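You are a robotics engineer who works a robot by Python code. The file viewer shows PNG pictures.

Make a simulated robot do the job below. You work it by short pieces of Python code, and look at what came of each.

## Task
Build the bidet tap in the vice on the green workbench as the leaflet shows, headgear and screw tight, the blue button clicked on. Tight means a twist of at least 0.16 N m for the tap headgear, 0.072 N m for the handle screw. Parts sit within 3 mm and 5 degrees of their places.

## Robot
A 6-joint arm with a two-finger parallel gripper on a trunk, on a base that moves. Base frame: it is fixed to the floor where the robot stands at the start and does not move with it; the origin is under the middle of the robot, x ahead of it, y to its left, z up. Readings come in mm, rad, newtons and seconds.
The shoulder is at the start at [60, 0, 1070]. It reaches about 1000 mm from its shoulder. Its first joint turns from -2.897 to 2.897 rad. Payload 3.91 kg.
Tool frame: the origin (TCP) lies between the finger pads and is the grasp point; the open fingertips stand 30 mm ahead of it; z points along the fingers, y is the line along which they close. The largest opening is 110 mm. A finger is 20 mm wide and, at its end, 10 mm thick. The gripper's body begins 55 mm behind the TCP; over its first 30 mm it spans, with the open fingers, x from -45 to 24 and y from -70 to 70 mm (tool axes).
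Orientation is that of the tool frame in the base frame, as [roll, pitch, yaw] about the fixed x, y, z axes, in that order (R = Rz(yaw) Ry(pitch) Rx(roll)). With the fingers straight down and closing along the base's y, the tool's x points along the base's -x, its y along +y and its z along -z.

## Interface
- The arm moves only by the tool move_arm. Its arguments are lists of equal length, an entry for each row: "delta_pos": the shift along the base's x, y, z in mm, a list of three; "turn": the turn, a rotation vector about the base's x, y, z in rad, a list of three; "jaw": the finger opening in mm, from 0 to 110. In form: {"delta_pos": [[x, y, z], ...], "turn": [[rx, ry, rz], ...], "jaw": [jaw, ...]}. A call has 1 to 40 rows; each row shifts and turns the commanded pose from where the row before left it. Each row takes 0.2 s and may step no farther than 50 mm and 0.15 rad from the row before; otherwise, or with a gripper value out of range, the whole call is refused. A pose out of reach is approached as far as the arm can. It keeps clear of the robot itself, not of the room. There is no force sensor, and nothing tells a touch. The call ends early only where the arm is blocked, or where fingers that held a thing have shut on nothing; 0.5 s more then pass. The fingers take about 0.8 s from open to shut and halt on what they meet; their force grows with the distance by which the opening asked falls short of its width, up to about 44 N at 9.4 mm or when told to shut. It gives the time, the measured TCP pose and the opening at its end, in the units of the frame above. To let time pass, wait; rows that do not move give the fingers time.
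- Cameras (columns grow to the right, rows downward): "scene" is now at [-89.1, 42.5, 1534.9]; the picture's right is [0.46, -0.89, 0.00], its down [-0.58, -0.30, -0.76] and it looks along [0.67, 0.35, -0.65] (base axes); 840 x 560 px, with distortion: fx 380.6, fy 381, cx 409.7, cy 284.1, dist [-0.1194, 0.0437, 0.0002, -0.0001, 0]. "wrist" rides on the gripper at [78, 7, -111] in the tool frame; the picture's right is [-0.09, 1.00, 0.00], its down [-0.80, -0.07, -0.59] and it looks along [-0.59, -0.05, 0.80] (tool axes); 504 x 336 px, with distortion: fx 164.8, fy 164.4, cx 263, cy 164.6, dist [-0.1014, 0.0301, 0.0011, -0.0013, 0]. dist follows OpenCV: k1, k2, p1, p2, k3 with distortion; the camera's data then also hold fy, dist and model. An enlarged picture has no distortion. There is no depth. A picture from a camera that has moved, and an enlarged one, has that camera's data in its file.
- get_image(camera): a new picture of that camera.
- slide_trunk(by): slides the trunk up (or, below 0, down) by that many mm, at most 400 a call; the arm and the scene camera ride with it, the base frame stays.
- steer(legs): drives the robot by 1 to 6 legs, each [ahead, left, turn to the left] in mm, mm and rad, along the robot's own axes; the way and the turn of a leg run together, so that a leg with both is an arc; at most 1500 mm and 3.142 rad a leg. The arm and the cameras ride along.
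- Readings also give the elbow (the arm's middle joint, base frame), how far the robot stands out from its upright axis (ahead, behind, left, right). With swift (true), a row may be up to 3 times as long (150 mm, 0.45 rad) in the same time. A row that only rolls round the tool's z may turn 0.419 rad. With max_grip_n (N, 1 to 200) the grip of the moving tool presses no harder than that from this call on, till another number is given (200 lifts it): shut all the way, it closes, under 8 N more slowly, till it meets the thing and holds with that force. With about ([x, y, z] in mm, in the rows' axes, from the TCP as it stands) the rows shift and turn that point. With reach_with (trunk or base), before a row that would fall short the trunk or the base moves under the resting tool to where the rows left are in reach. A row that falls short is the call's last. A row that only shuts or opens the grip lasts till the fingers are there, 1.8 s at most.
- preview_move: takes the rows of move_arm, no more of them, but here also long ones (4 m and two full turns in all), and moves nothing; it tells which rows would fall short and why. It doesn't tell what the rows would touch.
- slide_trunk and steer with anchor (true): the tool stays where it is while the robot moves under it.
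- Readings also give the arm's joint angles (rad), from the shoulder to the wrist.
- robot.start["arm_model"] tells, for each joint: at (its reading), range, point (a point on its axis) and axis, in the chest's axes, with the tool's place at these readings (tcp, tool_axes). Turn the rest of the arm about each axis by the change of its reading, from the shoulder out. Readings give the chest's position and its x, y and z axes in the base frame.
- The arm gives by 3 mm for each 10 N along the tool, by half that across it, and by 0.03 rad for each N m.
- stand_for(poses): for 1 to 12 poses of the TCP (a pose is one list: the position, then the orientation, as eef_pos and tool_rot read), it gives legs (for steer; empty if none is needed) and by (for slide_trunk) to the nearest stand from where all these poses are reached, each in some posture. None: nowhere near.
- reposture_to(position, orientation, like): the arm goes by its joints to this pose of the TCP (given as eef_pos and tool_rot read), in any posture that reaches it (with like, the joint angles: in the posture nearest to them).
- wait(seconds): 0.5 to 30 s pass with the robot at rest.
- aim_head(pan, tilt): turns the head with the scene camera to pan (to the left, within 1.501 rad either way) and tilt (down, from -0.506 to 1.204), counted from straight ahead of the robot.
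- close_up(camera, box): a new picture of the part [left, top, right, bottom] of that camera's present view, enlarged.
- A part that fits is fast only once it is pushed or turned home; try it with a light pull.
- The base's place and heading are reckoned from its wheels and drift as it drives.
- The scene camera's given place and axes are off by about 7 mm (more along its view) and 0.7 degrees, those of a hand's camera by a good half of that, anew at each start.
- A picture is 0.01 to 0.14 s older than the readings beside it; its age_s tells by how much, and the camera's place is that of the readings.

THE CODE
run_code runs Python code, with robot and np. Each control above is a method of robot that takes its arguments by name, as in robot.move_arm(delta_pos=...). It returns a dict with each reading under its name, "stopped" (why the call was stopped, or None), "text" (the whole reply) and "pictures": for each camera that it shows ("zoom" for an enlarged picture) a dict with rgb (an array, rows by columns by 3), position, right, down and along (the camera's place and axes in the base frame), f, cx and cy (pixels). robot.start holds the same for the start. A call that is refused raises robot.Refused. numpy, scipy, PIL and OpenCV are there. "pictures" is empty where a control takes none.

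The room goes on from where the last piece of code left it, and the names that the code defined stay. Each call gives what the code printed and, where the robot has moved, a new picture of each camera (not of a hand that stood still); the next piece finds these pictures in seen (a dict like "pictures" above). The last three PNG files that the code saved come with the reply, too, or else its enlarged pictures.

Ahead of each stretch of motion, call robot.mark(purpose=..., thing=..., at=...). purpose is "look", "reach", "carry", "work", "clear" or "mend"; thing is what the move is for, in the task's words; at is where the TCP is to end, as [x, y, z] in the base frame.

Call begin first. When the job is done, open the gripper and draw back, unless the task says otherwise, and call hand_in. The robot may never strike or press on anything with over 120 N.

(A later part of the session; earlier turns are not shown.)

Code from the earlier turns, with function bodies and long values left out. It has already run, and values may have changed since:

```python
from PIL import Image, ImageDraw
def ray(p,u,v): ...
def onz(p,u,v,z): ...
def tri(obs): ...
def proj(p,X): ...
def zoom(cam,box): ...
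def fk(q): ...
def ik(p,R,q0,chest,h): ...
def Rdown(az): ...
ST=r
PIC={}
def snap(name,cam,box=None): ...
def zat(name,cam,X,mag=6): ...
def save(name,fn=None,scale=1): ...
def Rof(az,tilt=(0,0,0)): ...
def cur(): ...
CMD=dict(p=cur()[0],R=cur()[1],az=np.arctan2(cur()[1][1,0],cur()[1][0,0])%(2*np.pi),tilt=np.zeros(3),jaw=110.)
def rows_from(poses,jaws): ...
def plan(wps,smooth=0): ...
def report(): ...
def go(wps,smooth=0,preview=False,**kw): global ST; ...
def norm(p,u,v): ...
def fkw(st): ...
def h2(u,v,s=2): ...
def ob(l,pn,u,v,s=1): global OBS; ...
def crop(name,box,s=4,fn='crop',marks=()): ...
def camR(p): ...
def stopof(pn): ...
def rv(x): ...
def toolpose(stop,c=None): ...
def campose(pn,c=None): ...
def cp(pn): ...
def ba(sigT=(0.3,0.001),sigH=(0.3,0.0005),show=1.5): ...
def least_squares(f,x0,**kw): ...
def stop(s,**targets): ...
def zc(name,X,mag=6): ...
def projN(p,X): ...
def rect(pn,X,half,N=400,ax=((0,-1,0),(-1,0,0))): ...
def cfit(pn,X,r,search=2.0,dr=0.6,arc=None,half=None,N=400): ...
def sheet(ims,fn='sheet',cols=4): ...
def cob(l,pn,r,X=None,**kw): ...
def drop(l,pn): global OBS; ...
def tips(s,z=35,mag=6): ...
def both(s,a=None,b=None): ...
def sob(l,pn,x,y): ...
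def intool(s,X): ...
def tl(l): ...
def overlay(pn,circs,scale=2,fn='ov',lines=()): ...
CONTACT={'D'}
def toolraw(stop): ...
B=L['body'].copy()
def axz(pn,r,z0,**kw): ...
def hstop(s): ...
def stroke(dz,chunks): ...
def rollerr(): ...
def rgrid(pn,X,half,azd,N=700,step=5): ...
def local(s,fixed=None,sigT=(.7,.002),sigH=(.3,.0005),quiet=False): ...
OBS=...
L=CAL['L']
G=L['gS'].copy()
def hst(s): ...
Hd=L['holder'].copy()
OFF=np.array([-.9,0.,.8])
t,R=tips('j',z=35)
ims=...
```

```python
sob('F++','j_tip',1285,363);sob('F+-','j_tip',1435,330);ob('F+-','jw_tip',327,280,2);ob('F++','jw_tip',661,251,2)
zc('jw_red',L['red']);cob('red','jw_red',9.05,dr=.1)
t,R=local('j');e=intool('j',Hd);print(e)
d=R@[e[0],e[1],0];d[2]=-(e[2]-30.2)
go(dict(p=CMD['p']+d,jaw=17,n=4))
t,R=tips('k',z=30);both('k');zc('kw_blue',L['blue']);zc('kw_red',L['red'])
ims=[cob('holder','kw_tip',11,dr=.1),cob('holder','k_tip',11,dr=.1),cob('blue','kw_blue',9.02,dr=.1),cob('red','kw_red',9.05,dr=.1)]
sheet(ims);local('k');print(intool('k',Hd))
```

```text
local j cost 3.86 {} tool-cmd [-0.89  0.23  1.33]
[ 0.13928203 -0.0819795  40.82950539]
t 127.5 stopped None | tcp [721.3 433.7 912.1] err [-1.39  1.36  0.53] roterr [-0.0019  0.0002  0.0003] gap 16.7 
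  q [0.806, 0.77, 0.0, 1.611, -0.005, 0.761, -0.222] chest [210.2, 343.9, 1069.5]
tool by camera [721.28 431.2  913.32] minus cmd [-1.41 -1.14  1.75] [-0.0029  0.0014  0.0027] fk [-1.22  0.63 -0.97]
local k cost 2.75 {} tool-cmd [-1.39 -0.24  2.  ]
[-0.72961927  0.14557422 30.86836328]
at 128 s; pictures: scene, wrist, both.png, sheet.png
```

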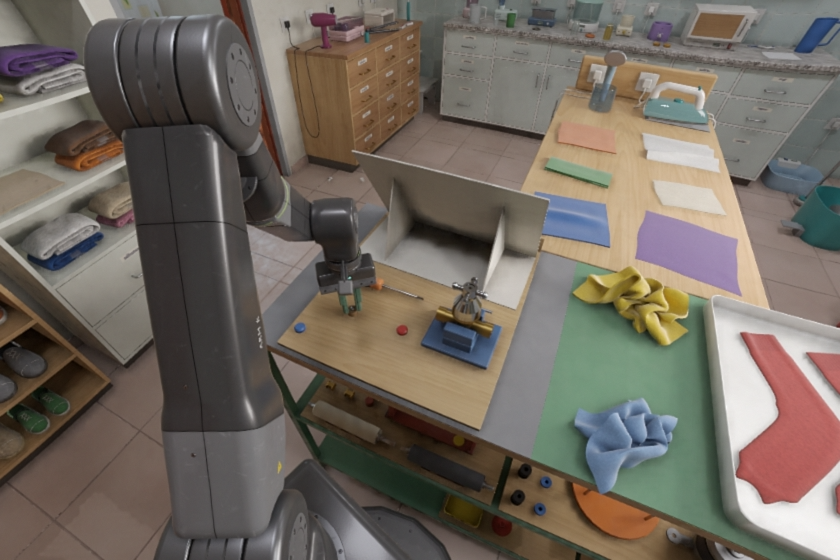

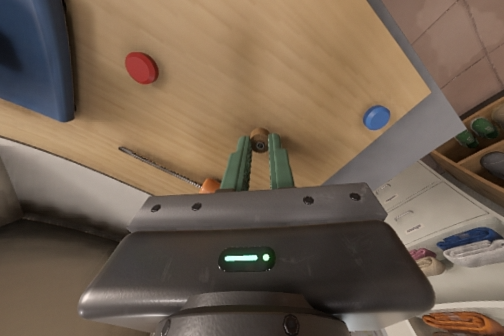

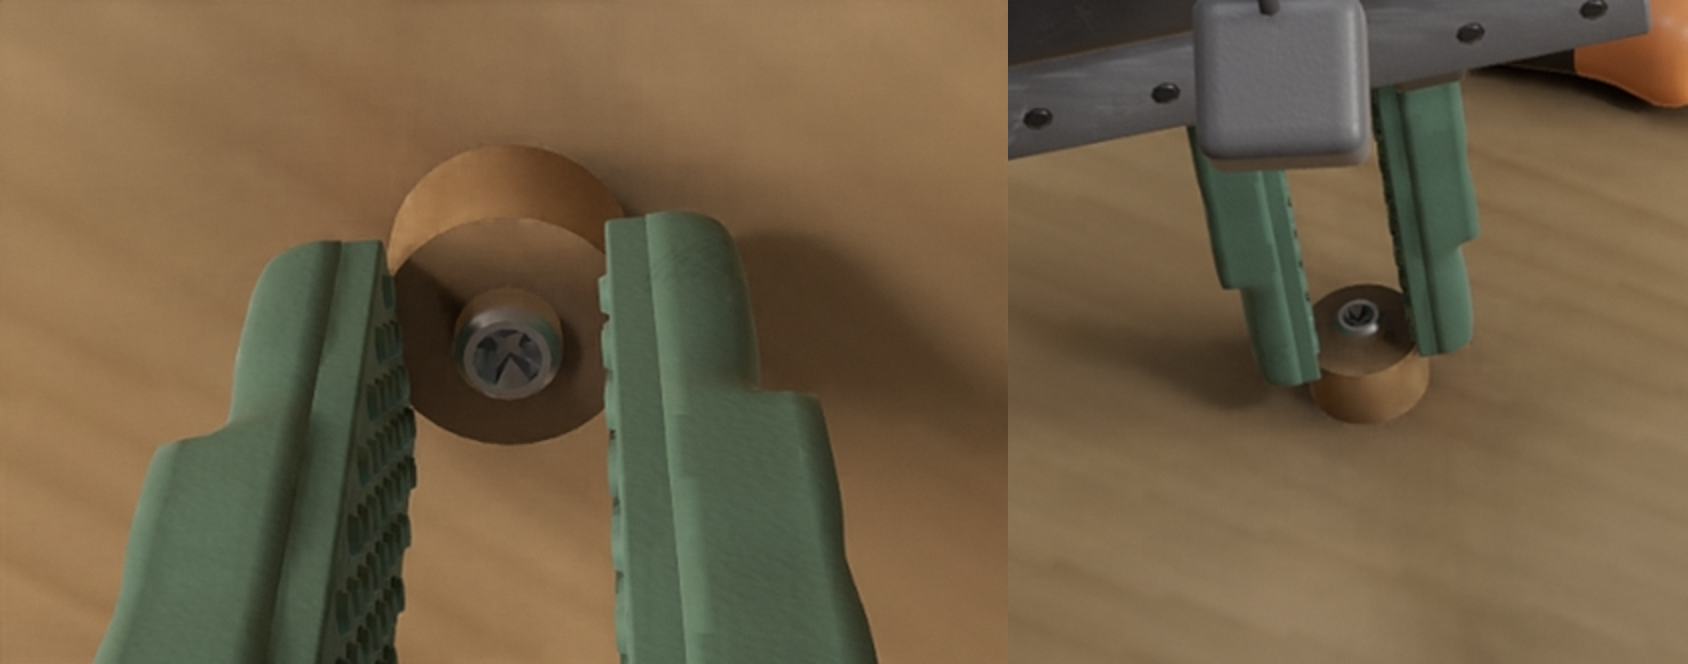

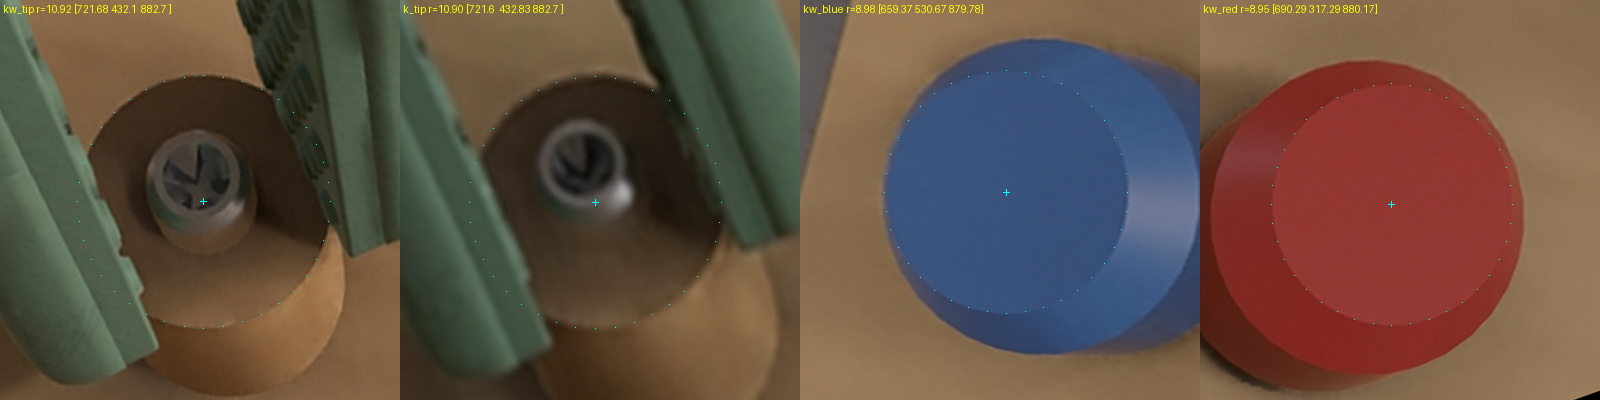

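```python
d=R@[-.5,.1,0];d[2]=-.4
go([dict(p=CMD['p']+d),dict(jaw=0)],max_grip_n=14);assert 5<ST['finger_gap']<10
Ho=np.array([693.5,192.2,1021.5])
robot.mark(purpose="carry",thing="handle screw",at=[Ho[0],Ho[1],1056])
p0=CMD['p'].copy()
go([dict(p=p0+[0,0,16],v=5.5),dict(p=p0+[0,0,50],v=20),dict(p=[705,290,1075],az=np.radians(280)),dict(p=np.array([Ho[0],Ho[1],1086])-OFF,az=np.radians(327),v=30),dict(p=np.array([Ho[0],Ho[1],1069])-OFF,az=np.radians(331),v=7)],smooth=1)
t,R=tips('l',z=38);both('l');zc('lw_red',L['red']);zc('l_red',L['red']);zc('lw_fl',B+R[:,0]*12,5)
```

```text
t 128.6 stopped None | tcp [721.8 434.  912.1] err [-1.3   1.35  0.93] roterr [-0.0011 -0.0038  0.0033] gap 8.2 
  q [0.806, 0.77, 0.0, 1.607, -0.002, 0.761, -0.225] chest [209.8, 343.9, 1069.5]
t 134.0 stopped None | tcp [ 692.3  192.1 1068.4] err [-2.1 -0.1  0.2] roterr [ 0.0039  0.0082 -0.0039] gap 8.3 
  q [1.312, 0.546, 0.0, 1.433, 0.002, 1.169, -2.925] chest [210.6, 343.4, 1069.8]
tool by camera [ 694.72  191.49 1069.4 ] minus cmd [ 0.32 -0.71  1.2 ] [ 0.0027  0.0058 -0.002 ] fk [-2.24  0.17 -0.75]
at 134 s; pictures: scene, wrist, both.png
```

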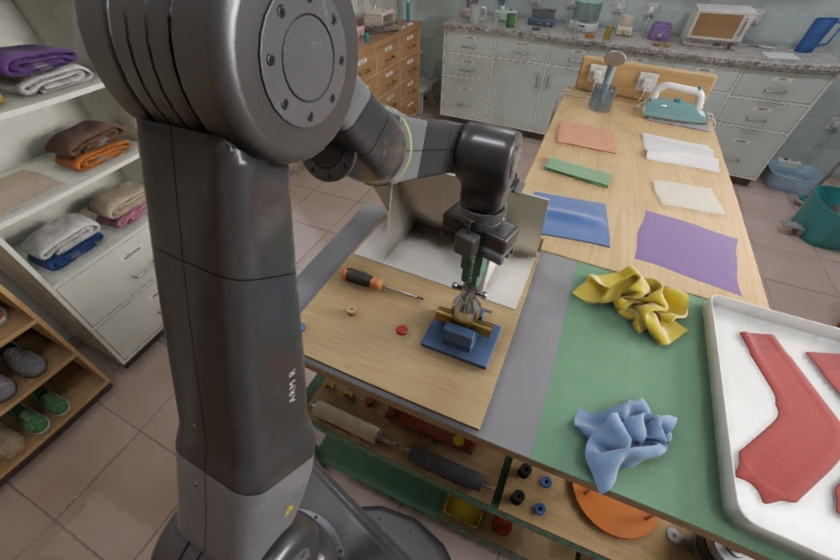

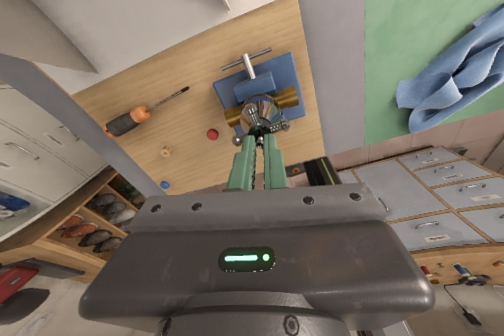

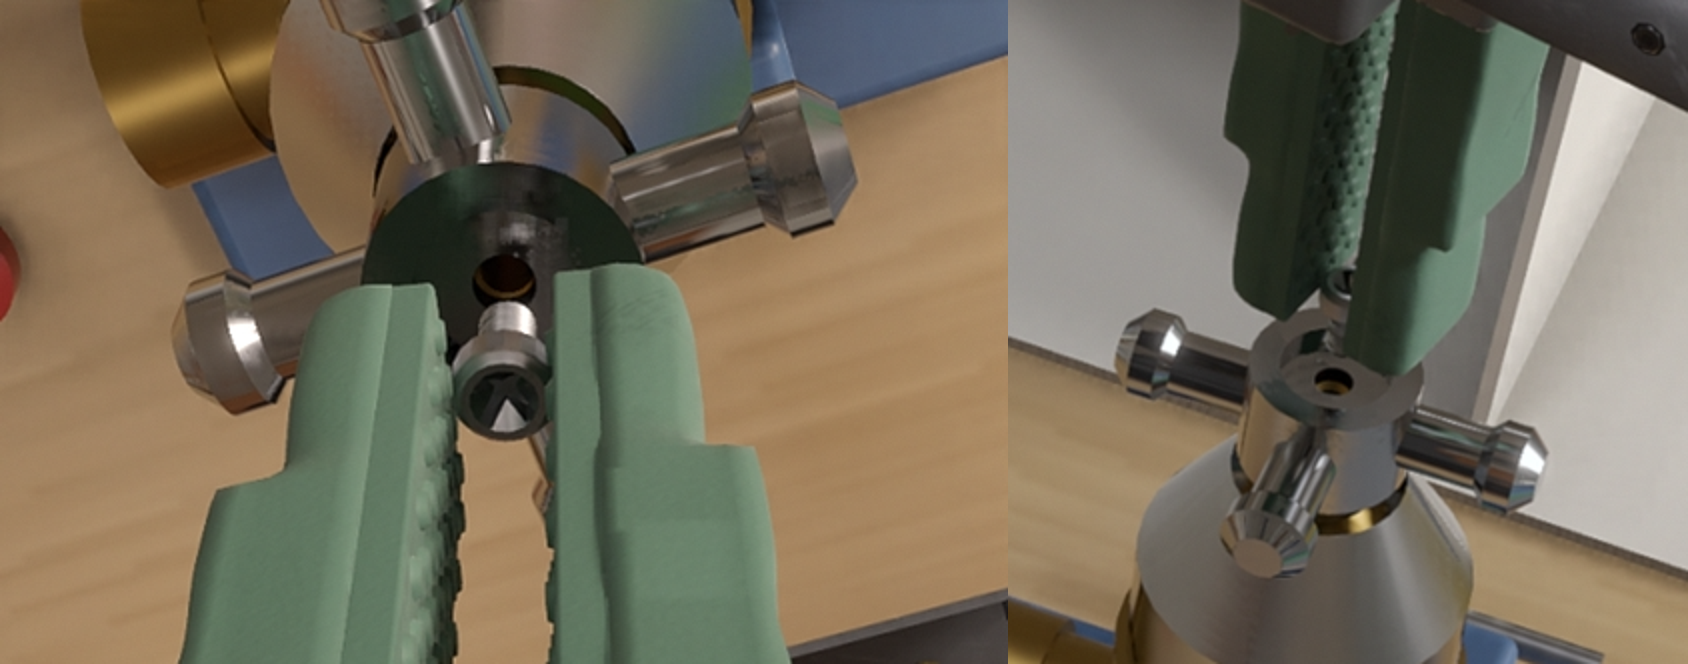

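```python
cob('red','lw_red',9.05,dr=.1);cob('red','l_red',9.05,dr=.1);cob('sh','l_tip',26.05,dr=.05,arc=[(180,360)])
ims=[cob('hub','lw_tip',12.95,dr=.1,arc=[(-10,140)]),cob('hub','l_tip',12.95,dr=.1,arc=[(150,360)]),cob('hole','lw_tip',2.85,dr=.1,search=1.5),cob('hole','l_tip',2.8,dr=.1,search=1)]
ob('F+-','lw_tip',433,284,2);ob('F++','lw_tip',554,272,2);sob('F--','l_tip',1284,319);sob('F-+','l_tip',1343,355)
t,R=local('l')
ims+=[cob('sl','lw_tip',3.55,X=t+R@[0,0,26.7],dr=.05,search=1.2),cob('sl','l_tip',3.55,X=t+R@[0,0,26.7],dr=.05,search=1,arc=[(80,290)])]
sheet(ims,cols=3);t,R=local('l');print('head top in tool',intool('l',L['sl']),'hole in tool',intool('l',L['hole']),L['sl']-L['hole'],R[:,2])
def ovc(pn,circs,X,half,s,lines=()):
    im=overlay(pn,circs,scale=s,fn=None,lines=lines);u,v=projN(cp(pn),X)[0]*s;return im.crop([int(u-half),int(v-half),int(u+half),int(v+half)])
S=L['sl'];cs=[(S,3.55),(S+R[:,2]*4,4.75),(S+R[:,2]*12,2.5)]
sheet([ovc('lw_tip',[],S-[0,0,8],350,7),ovc('l_tip',[],S-[0,0,8],350,9),ovc('lw_tip',cs,S-[0,0,8],350,7),ovc('l_tip',cs,S-[0,0,8],350,9)],fn='s2',cols=2)
```

```text
local l cost 5.75 {} tool-cmd [-1.   -0.39  1.11]
local l cost 7.45 {'sl': array([ 693.89,  192.37, 1042.7 ])} tool-cmd [-1.01 -0.43  1.1 ]
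head top in tool [ 0.24924534 -0.77000808 26.5992246 ] hole in tool [ 0.23345908 -0.49283331 47.64177026] [ 0.21718002  0.19736014 21.04233078] [-0.00326956  0.00177189 -0.99999309]
at 134 s; pictures: sheet.png, s2.png
```

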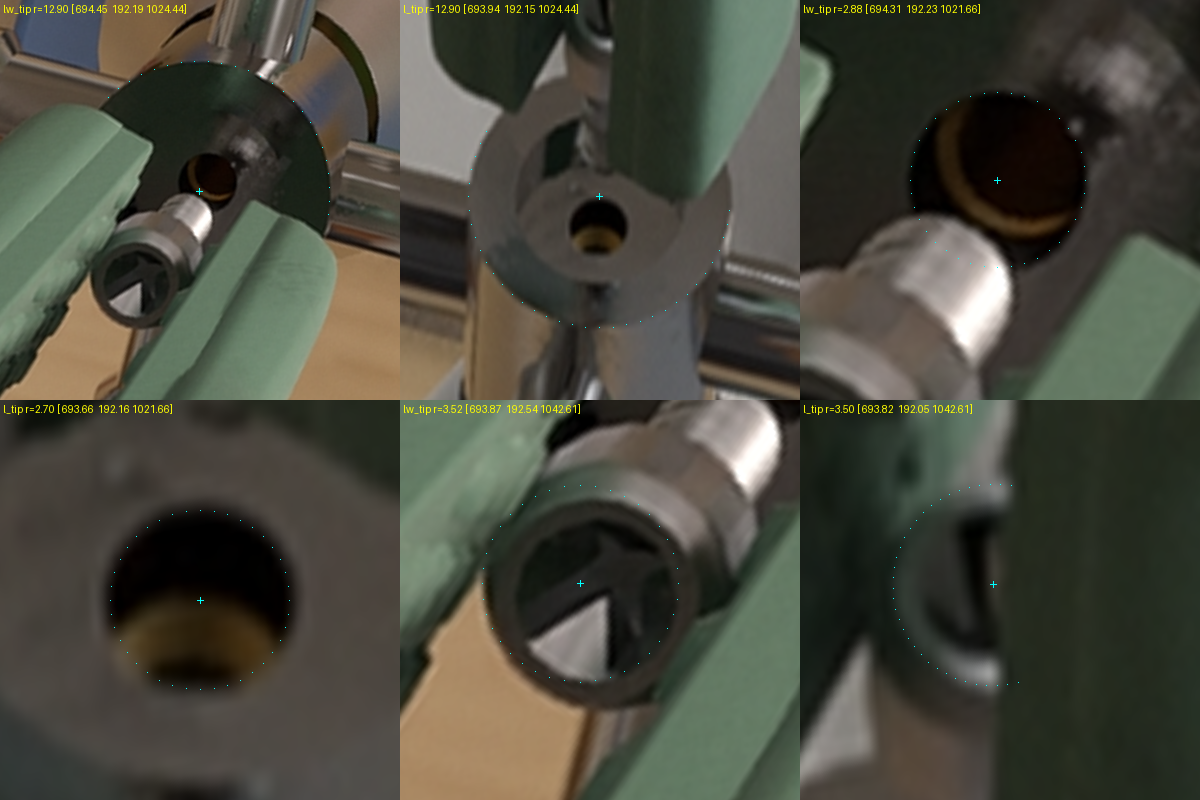

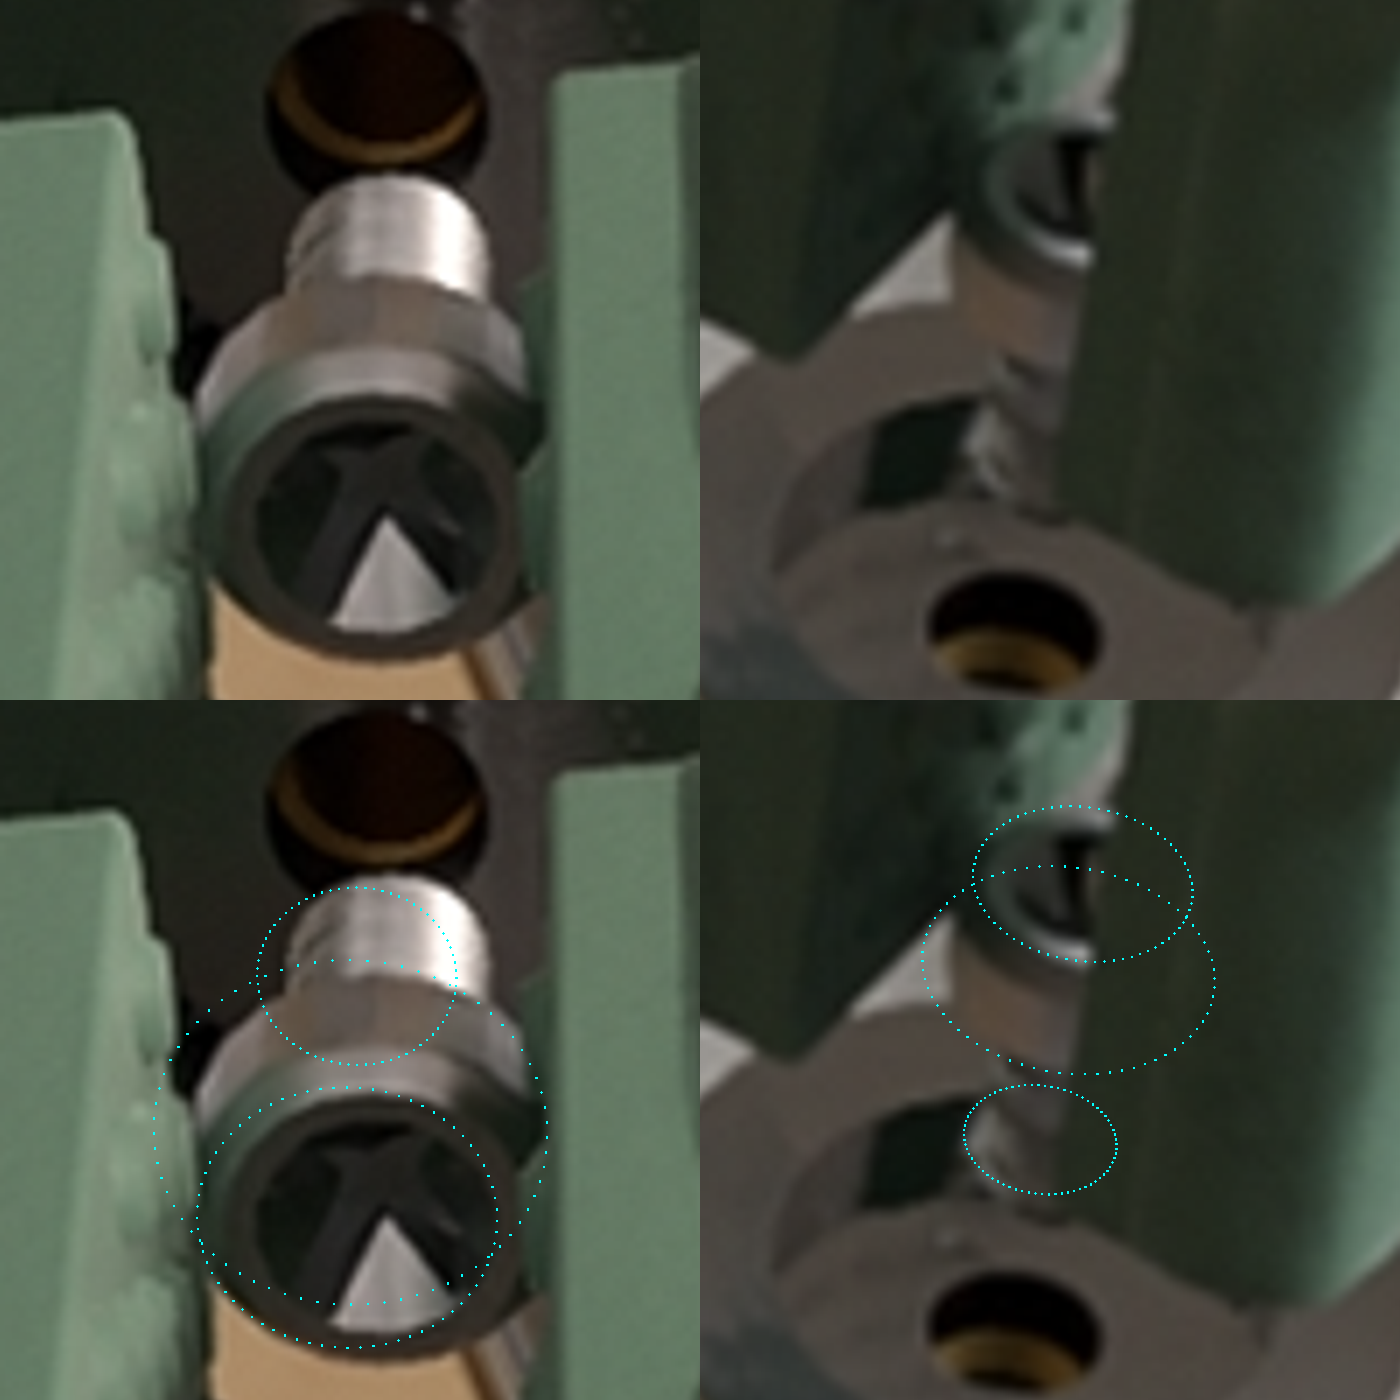

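```python
OBS=[o for o in OBS if o[0]!='sl']
d=R@[.25,-.5,0];d[2]=0;p0=CMD['p']+d
go([dict(p=p0+[0,0,-3],n=2),dict(p=p0+[0,0,-9],n=3)])
def sst(s,show=True):
    CONTACT.add(s);t,R=tips(s,z=38);zc(s+'w_red',L['red']);zc(s+'_red',L['red']);a=np.degrees(CMD['az'])+90
    if 0<projN(cp(s+'w_red'),L['red'])[0][1]<330 and proj(cp(s+'w'),L['red'])[1]<180: cob('red',s+'w_red',9.05,dr=.1,search=3)
    cob('red',s+'_red',9.05,dr=.1);cob('sh',s+'_tip',26.05,dr=.05,arc=[(180,360)])
    ims=[cob('hub',s+'w_tip',12.95,dr=.1,arc=[(a-60,a+60)])]
    t,R=local(s);print('hub in tool',intool(s,L['hub']).round(2));both(s)
    S=t+R@[0,0,26.7];cs=[(S,3.55),(S+R[:,2]*4,4.3),(L['hole'],2.85),(L['hub'],12.95)]
    sheet([ovc(s+'w_tip',cs,S-[0,0,8],350,5),ovc(s+'_tip',cs,S-[0,0,8],350,7)],fn='s2',cols=2)
    return t,R
t,R=sst('m')
```

```text
t 135.5 stopped None | tcp [ 693.9  192.9 1060.3] err [-0.96  0.38  1.1 ] roterr [ 0.0039  0.0082 -0.0039] gap 8.3 
  q [1.307, 0.559, 0.0, 1.443, 0.0, 1.147, -2.92] chest [210.6, 343.3, 1069.8]
tool by camera [ 694.89  193.01 1059.5 ] minus cmd [0.03 0.49 0.3 ] [ 0.0021  0.0093 -0.0033] fk [-1.01  0.26 -0.2 ]
local m cost 2.4 {} tool-cmd [-0.51  0.44  0.98]
hub in tool [ 0.09  0.96 35.75]
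at 135 s; pictures: scene, wrist, both.png, s2.png
```

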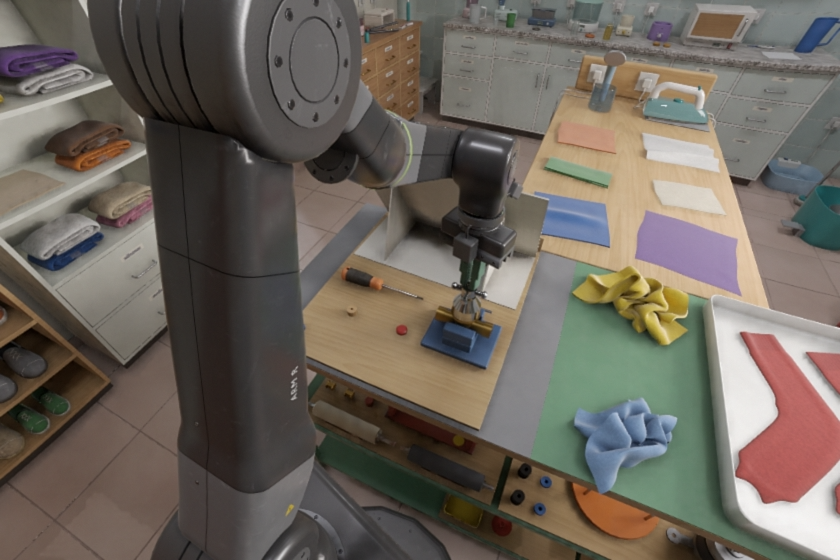

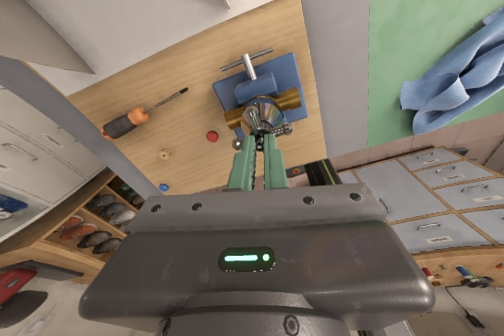

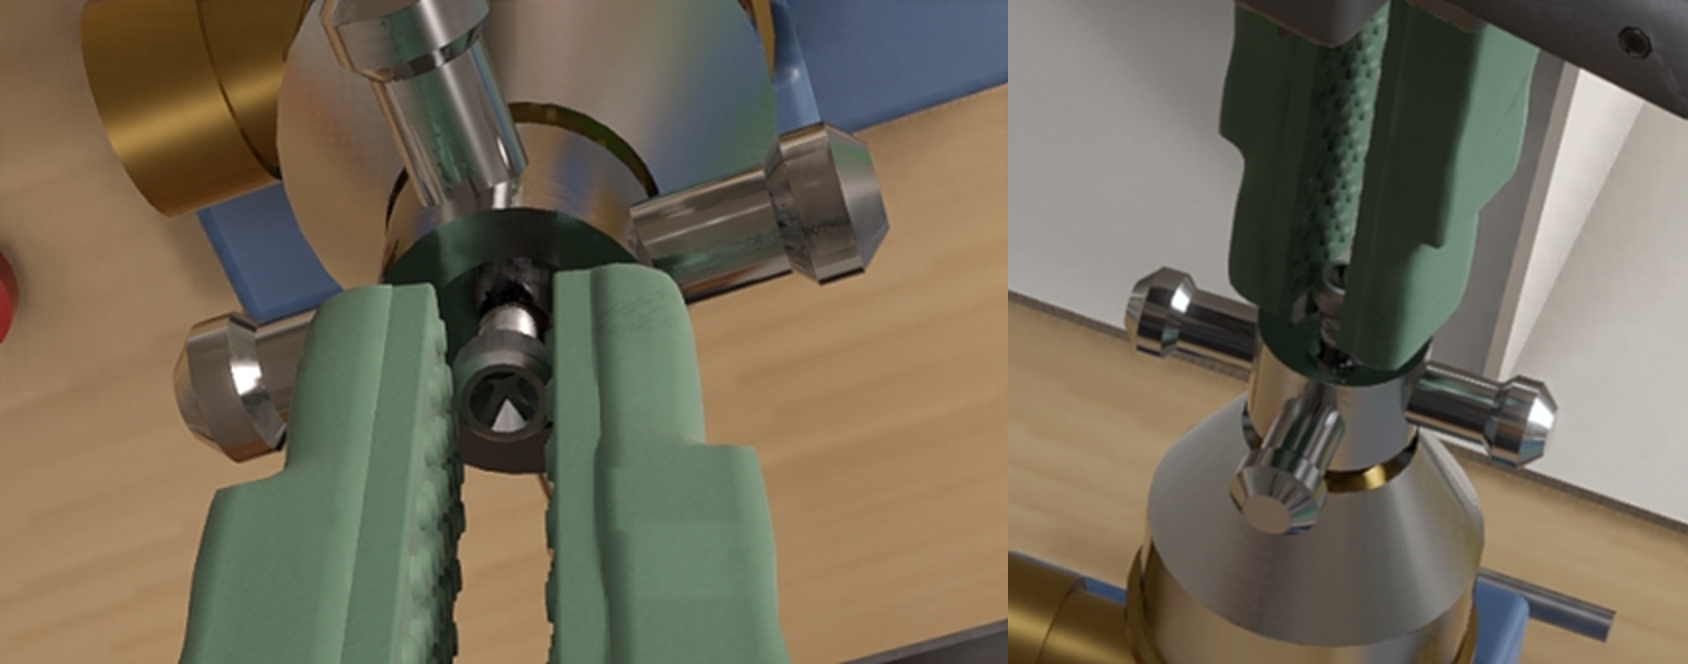

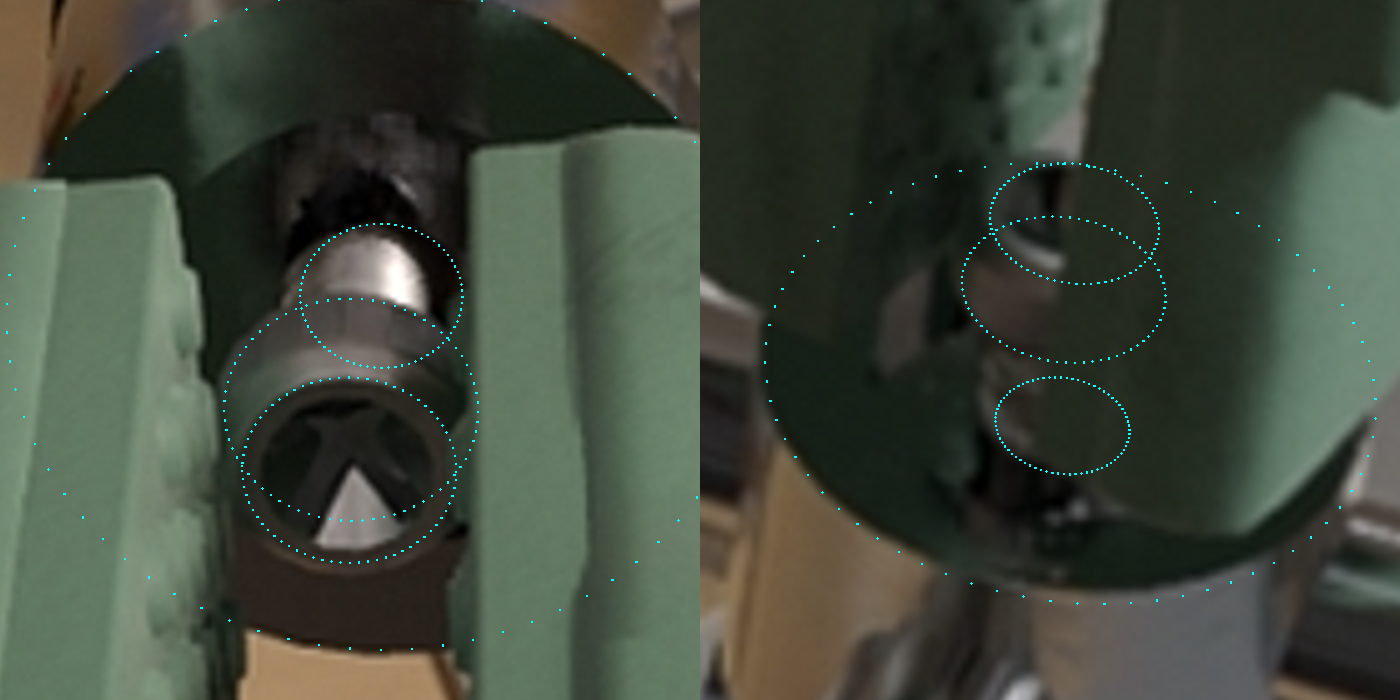

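```python
d=R@[0,.65,0];d[2]=0;p0=CMD['p']+d
go([dict(p=p0+[0,0,-.5]),dict(p=p0+[0,0,-3.5],n=3)])
t,R=sst('n')
```

```text
t 136.6 stopped None | tcp [ 691.2  193.  1055.1] err [-3.34  1.05 -0.6 ] roterr [ 0.0031  0.0109 -0.0038] gap 8.3 
  q [1.311, 0.564, 0.0, 1.447, 0.0, 1.138, -2.922] chest [210.2, 343.3, 1069.8]
tool by camera [ 693.65  192.07 1054.99] minus cmd [-0.89  0.12 -0.71] [ 0.0021  0.0092 -0.0043] fk [-0.85 -0.67  0.81]
local n cost 2.07 {} tool-cmd [-1.45  0.08 -0.05]
hub in tool [ 0.72 -0.46 31.2 ]
at 137 s; pictures: scene, wrist, both.png, s2.png
```

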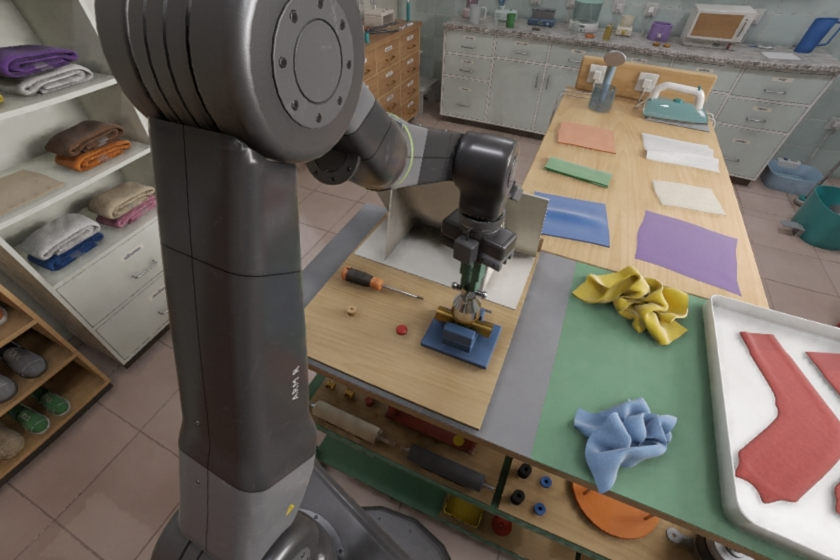

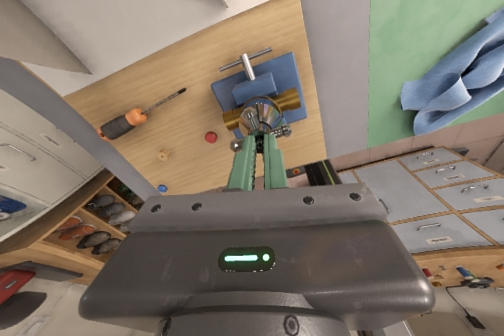

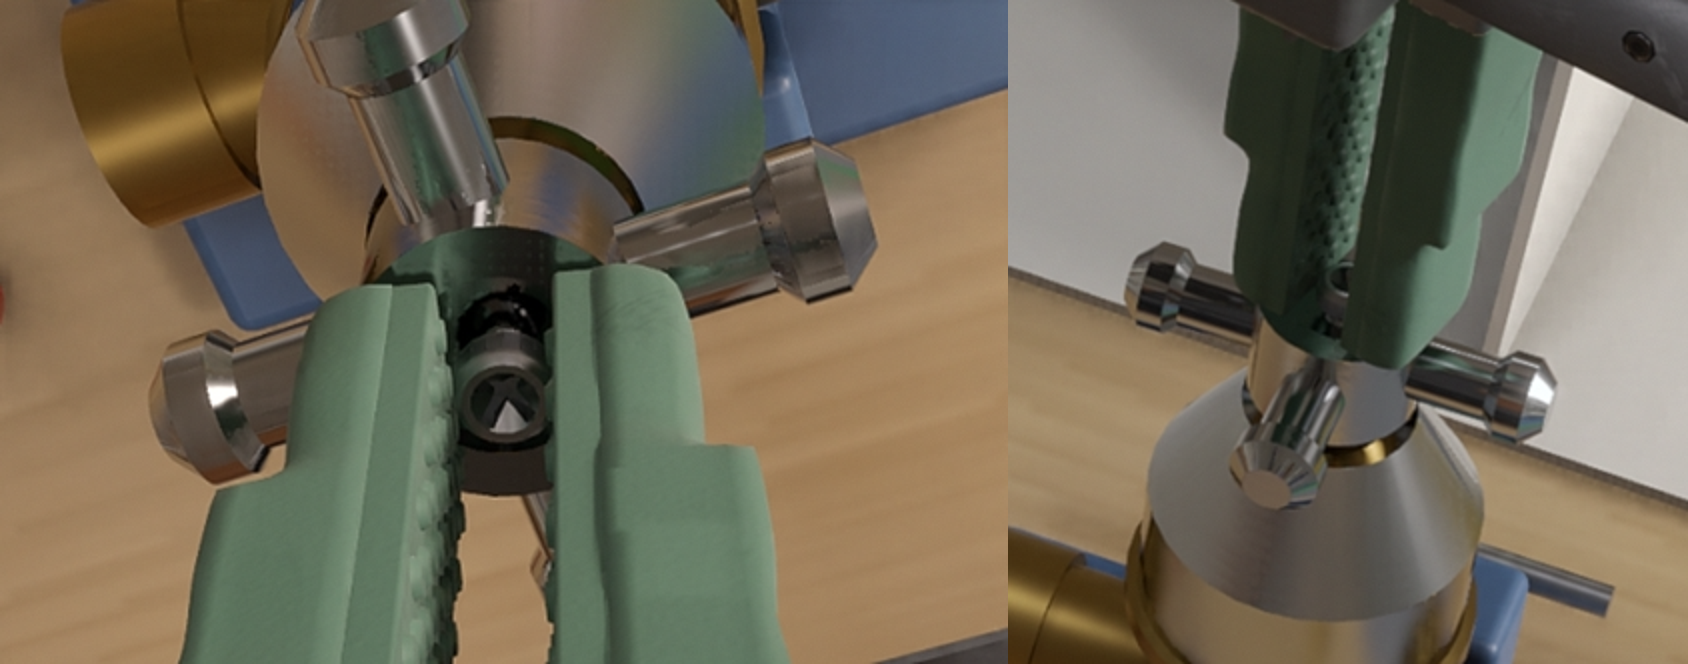

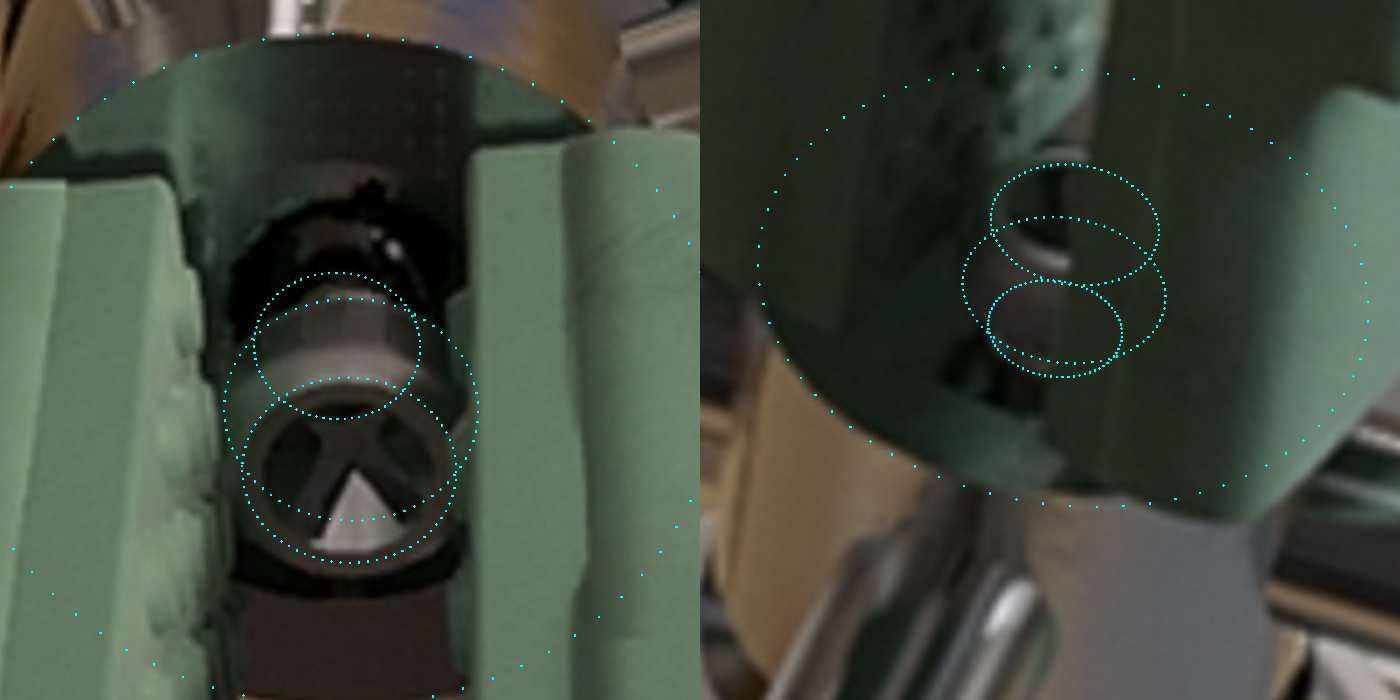

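```python
robot.mark(purpose="clear",thing="handle screw",at=[G[0],G[1],1078])
go(dict(jaw=22))
go(dict(p=CMD['p']+[0,0,22],v=12))
t,R=tips('o',z=50);both('o');zc('ow_red',L['red']);zc('o_red',L['red'])
cob('red','ow_red',9.05,dr=.1);cob('red','o_red',9.05,dr=.1);cob('sh','o_tip',26.05,dr=.05,arc=[(180,360)])
ims=[cob('hub2','ow_tip',12.95,X=L['hub'],dr=.1),cob('hub2','o_tip',12.95,X=L['hub'],dr=.1)]
local('o');S=L['hub2']+[0,0,3]
ims+=[cfit(pn,S,3.55,dr=.05,search=1.2)[2] for pn in ('ow_tip','o_tip')];sheet(ims)
zc('ow_sd',[790,430,884],4);zc('ow_sdtip',[760,300,878],5);zc('o_sd',[785,400,884],5)
sheet([Image.fromarray(PIC[n]['rgb']).resize((840,560),Image.BICUBIC) for n in ('ow_sd','o_sd','dw_sd','Yw_sdtip')],fn='s2',cols=2)
```

```text
t 137.1 stopped None | tcp [ 694.3  191.8 1053.9] err [-0.24 -0.15 -1.8 ] roterr [ 0.0042  0.0022 -0.0029] gap 22.3 
  q [1.311, 0.562, 0.0, 1.45, 0.005, 1.129, -2.925] chest [210.8, 343.4, 1069.7]
t 138.0 stopped None | tcp [ 693.4  191.7 1076.7] err [-1.14 -0.25 -1.  ] roterr [ 0.006   0.0013 -0.0029] gap 22.3 
  q [1.312, 0.536, 0.0, 1.421, 0.005, 1.185, -2.927] chest [210.6, 343.4, 1069.8]
tool by camera [ 694.59  191.48 1078.98] minus cmd [ 0.04 -0.47  1.28] [ 0.0044  0.0014 -0.0036] fk [-0.69  0.34 -1.86]
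local o cost 0.61 {'hub2': array([ 693.8 ,  192.45, 1024.45])} tool-cmd [-0.08 -0.1   0.97]
at 138 s; pictures: scene, wrist, both.png, sheet.png, s2.png
```

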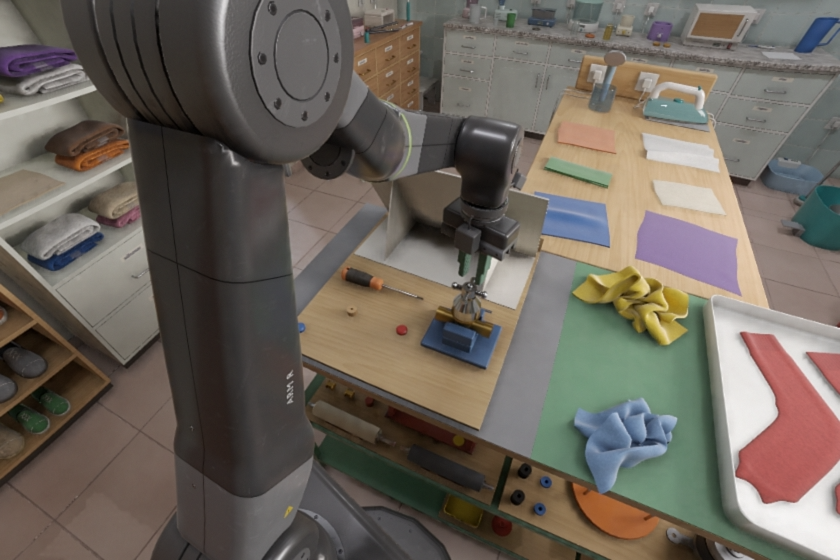

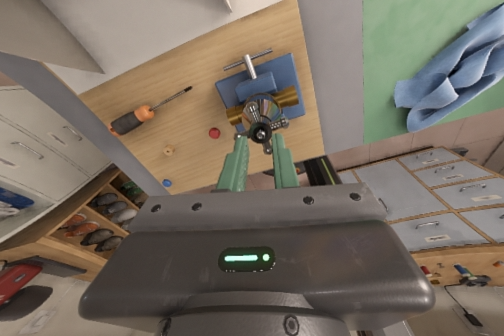

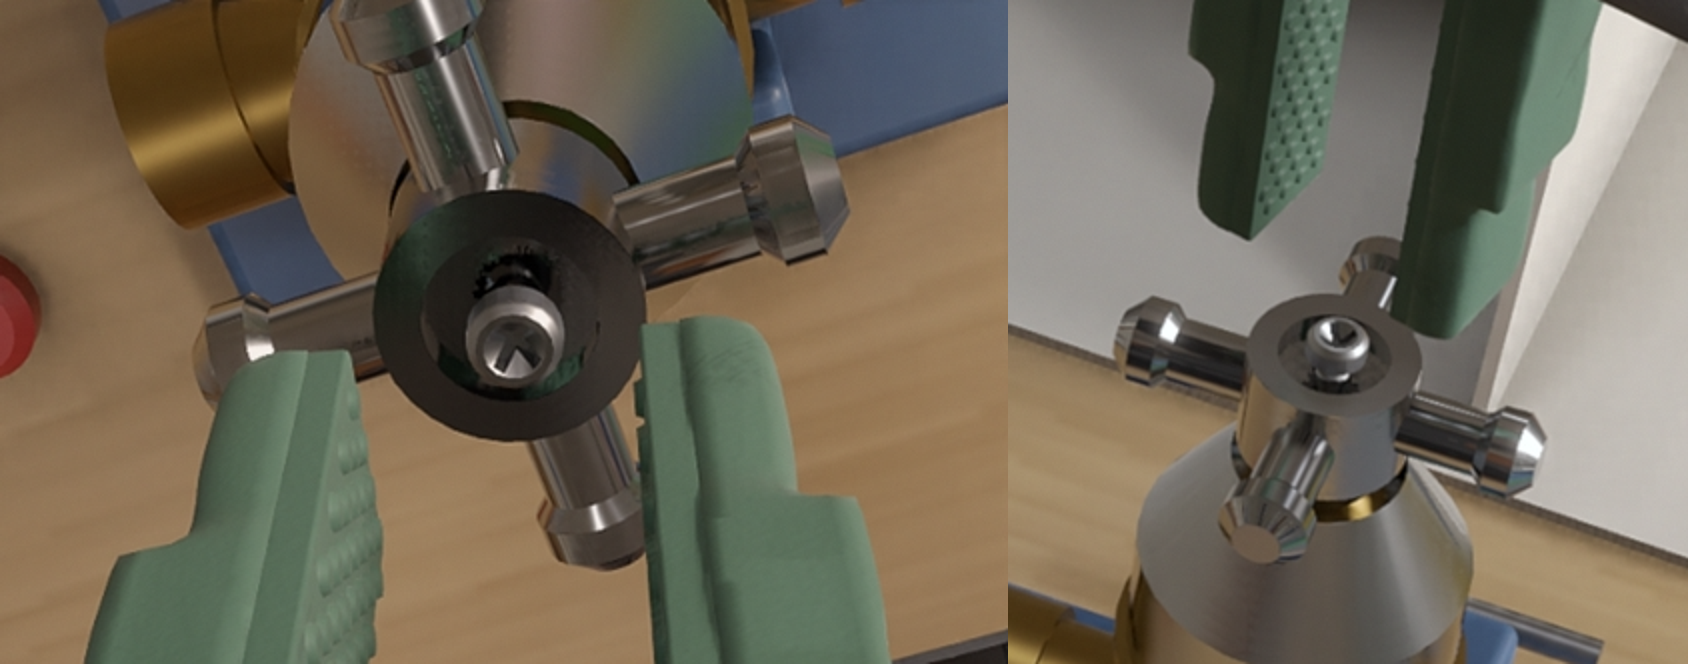

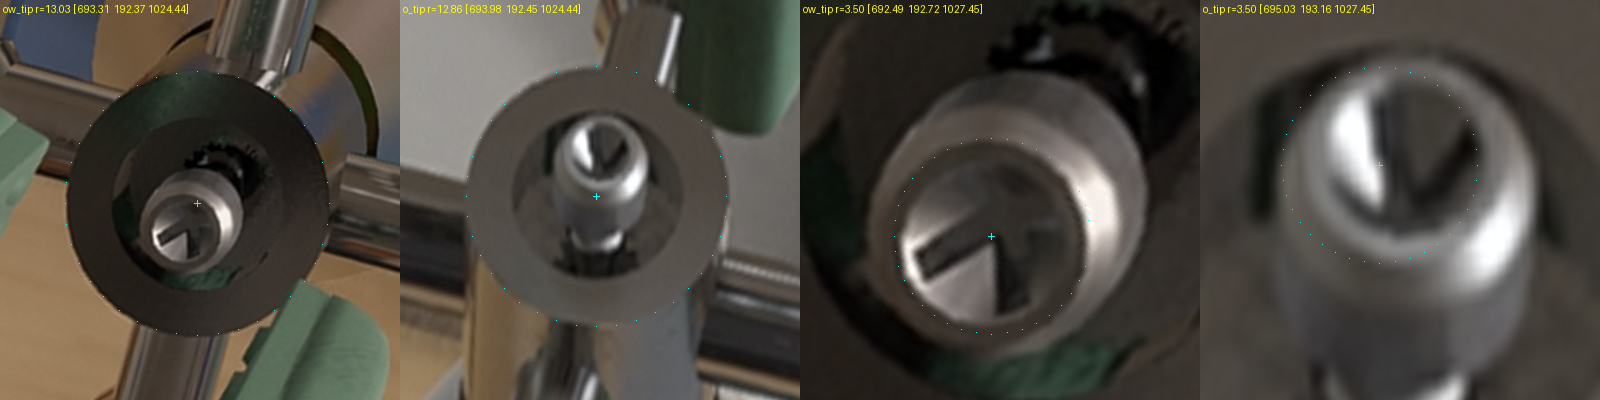

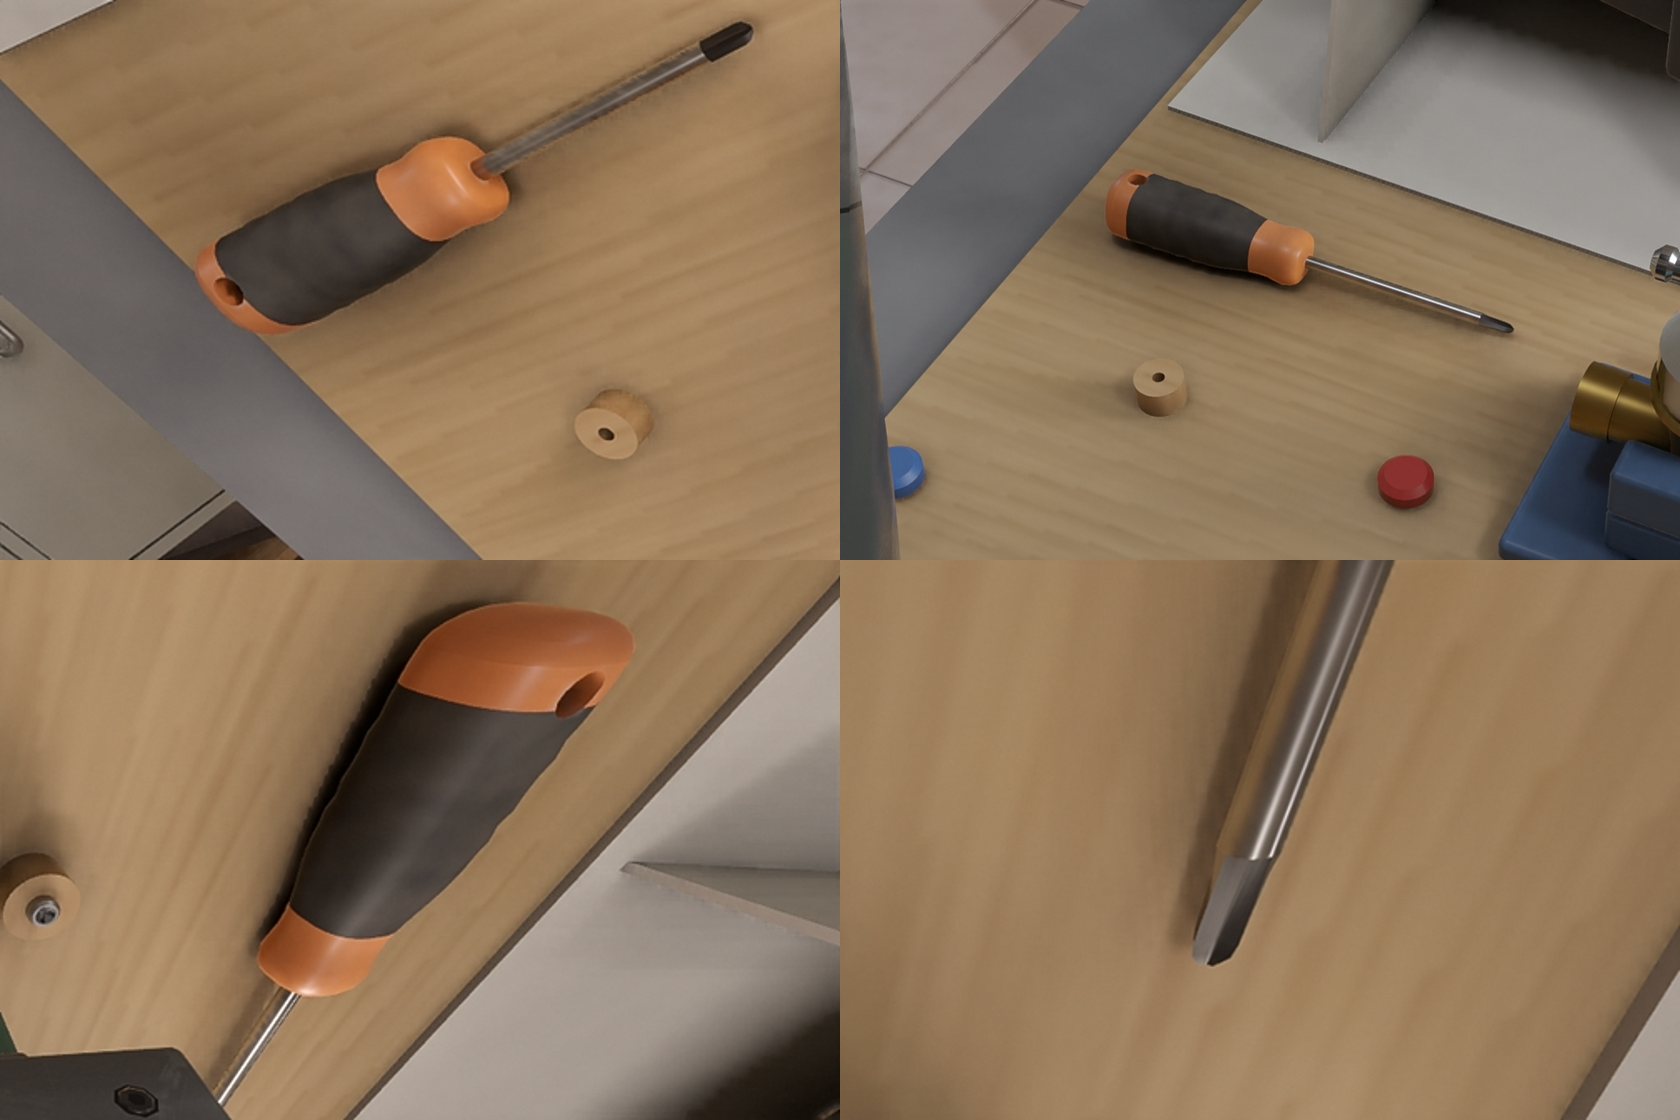

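```python
def fromsheet(n,x,y):
    H,W=PIC[n]['rgb'].shape[:2];return (cp(n),(x%840+.5)*W/840-.5,(y%560+.5)*H/560-.5)
tip0,e=tri([fromsheet('ow_sd',752,31),fromsheet('o_sd',1513.5,329.5),fromsheet('Yw_sdtip',1208,963)]);print('tip',tip0,e)
col0,e=tri([fromsheet('ow_sd',481,169),fromsheet('o_sd',1307,260)]);print('collar',col0,e)
u0=(tip0-col0)/np.linalg.norm(tip0-col0);print(u0,np.linalg.norm(tip0-col0),np.degrees(np.arctan2(u0[1],u0[0])),np.degrees(np.arcsin(u0[2])))
sc0,e=tri([(cp('ow_tip'),*projN(cp('ow_tip'),[692.4,192.85,1027.45])[0]),(cp('o_tip'),*projN(cp('o_tip'),[695.66,192.5,1027.45])[0])]);print('screw',sc0,e)
azs=np.degrees(np.arctan2(u0[1],u0[0]))
sheet([rgrid('Bw_fL',col0-u0*40,70,azs,step=10),rgrid('o_sd',col0-u0*40,70,azs,step=10),rgrid('dw_sd',col0-u0*40,70,azs,step=10)],cols=3)
print('stand base corner',onz(*fromsheet('o_sd',1168,106),873),'rib foot',onz(*fromsheet('o_sd',1321,141),873))
print('stand top L',tri([(cp('A'),353,151),(cp('Bw'),142.5,95.5)]),'top R',tri([(cp('A'),549,199),(cp('Bw'),363,148.5)]))
print('bench corner',onz(cp('A'),246,334,862),onz(cp('A'),366,204,862))
crop('Aw',(0,0,504,336),2,'c1');crop('W',(400,170,580,350),5,'c2')
```

```text
tip [782.72554561 284.52330931 875.42498225] [0.23, 0.4, 0.57]
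collar [804.39529059 384.56278633 879.94178377] [0.54, 0.54]
[-0.21149645 -0.97638407 -0.04408393] 102.45914457129201 -102.22212751621157 -2.5266418300466014
screw [ 693.36038622  192.39707401 1029.69909818] [0.23, 0.23]
stand base corner [906.29476826 481.21519678 873.        ] rib foot [893.6624768  398.37357826 873.        ]
stand top L (array([ 949.49501855,  470.33903163, 1132.07331183]), [0.43, 0.43]) top R (array([ 829.42012916,   69.8863473 , 1135.56773845]), [0.48, 0.48])
bench corner [628.35020972 647.97715967 862.        ] [1141.33410102  512.94521765  862.        ]
at 138 s; pictures: c1.png, c2.png
```

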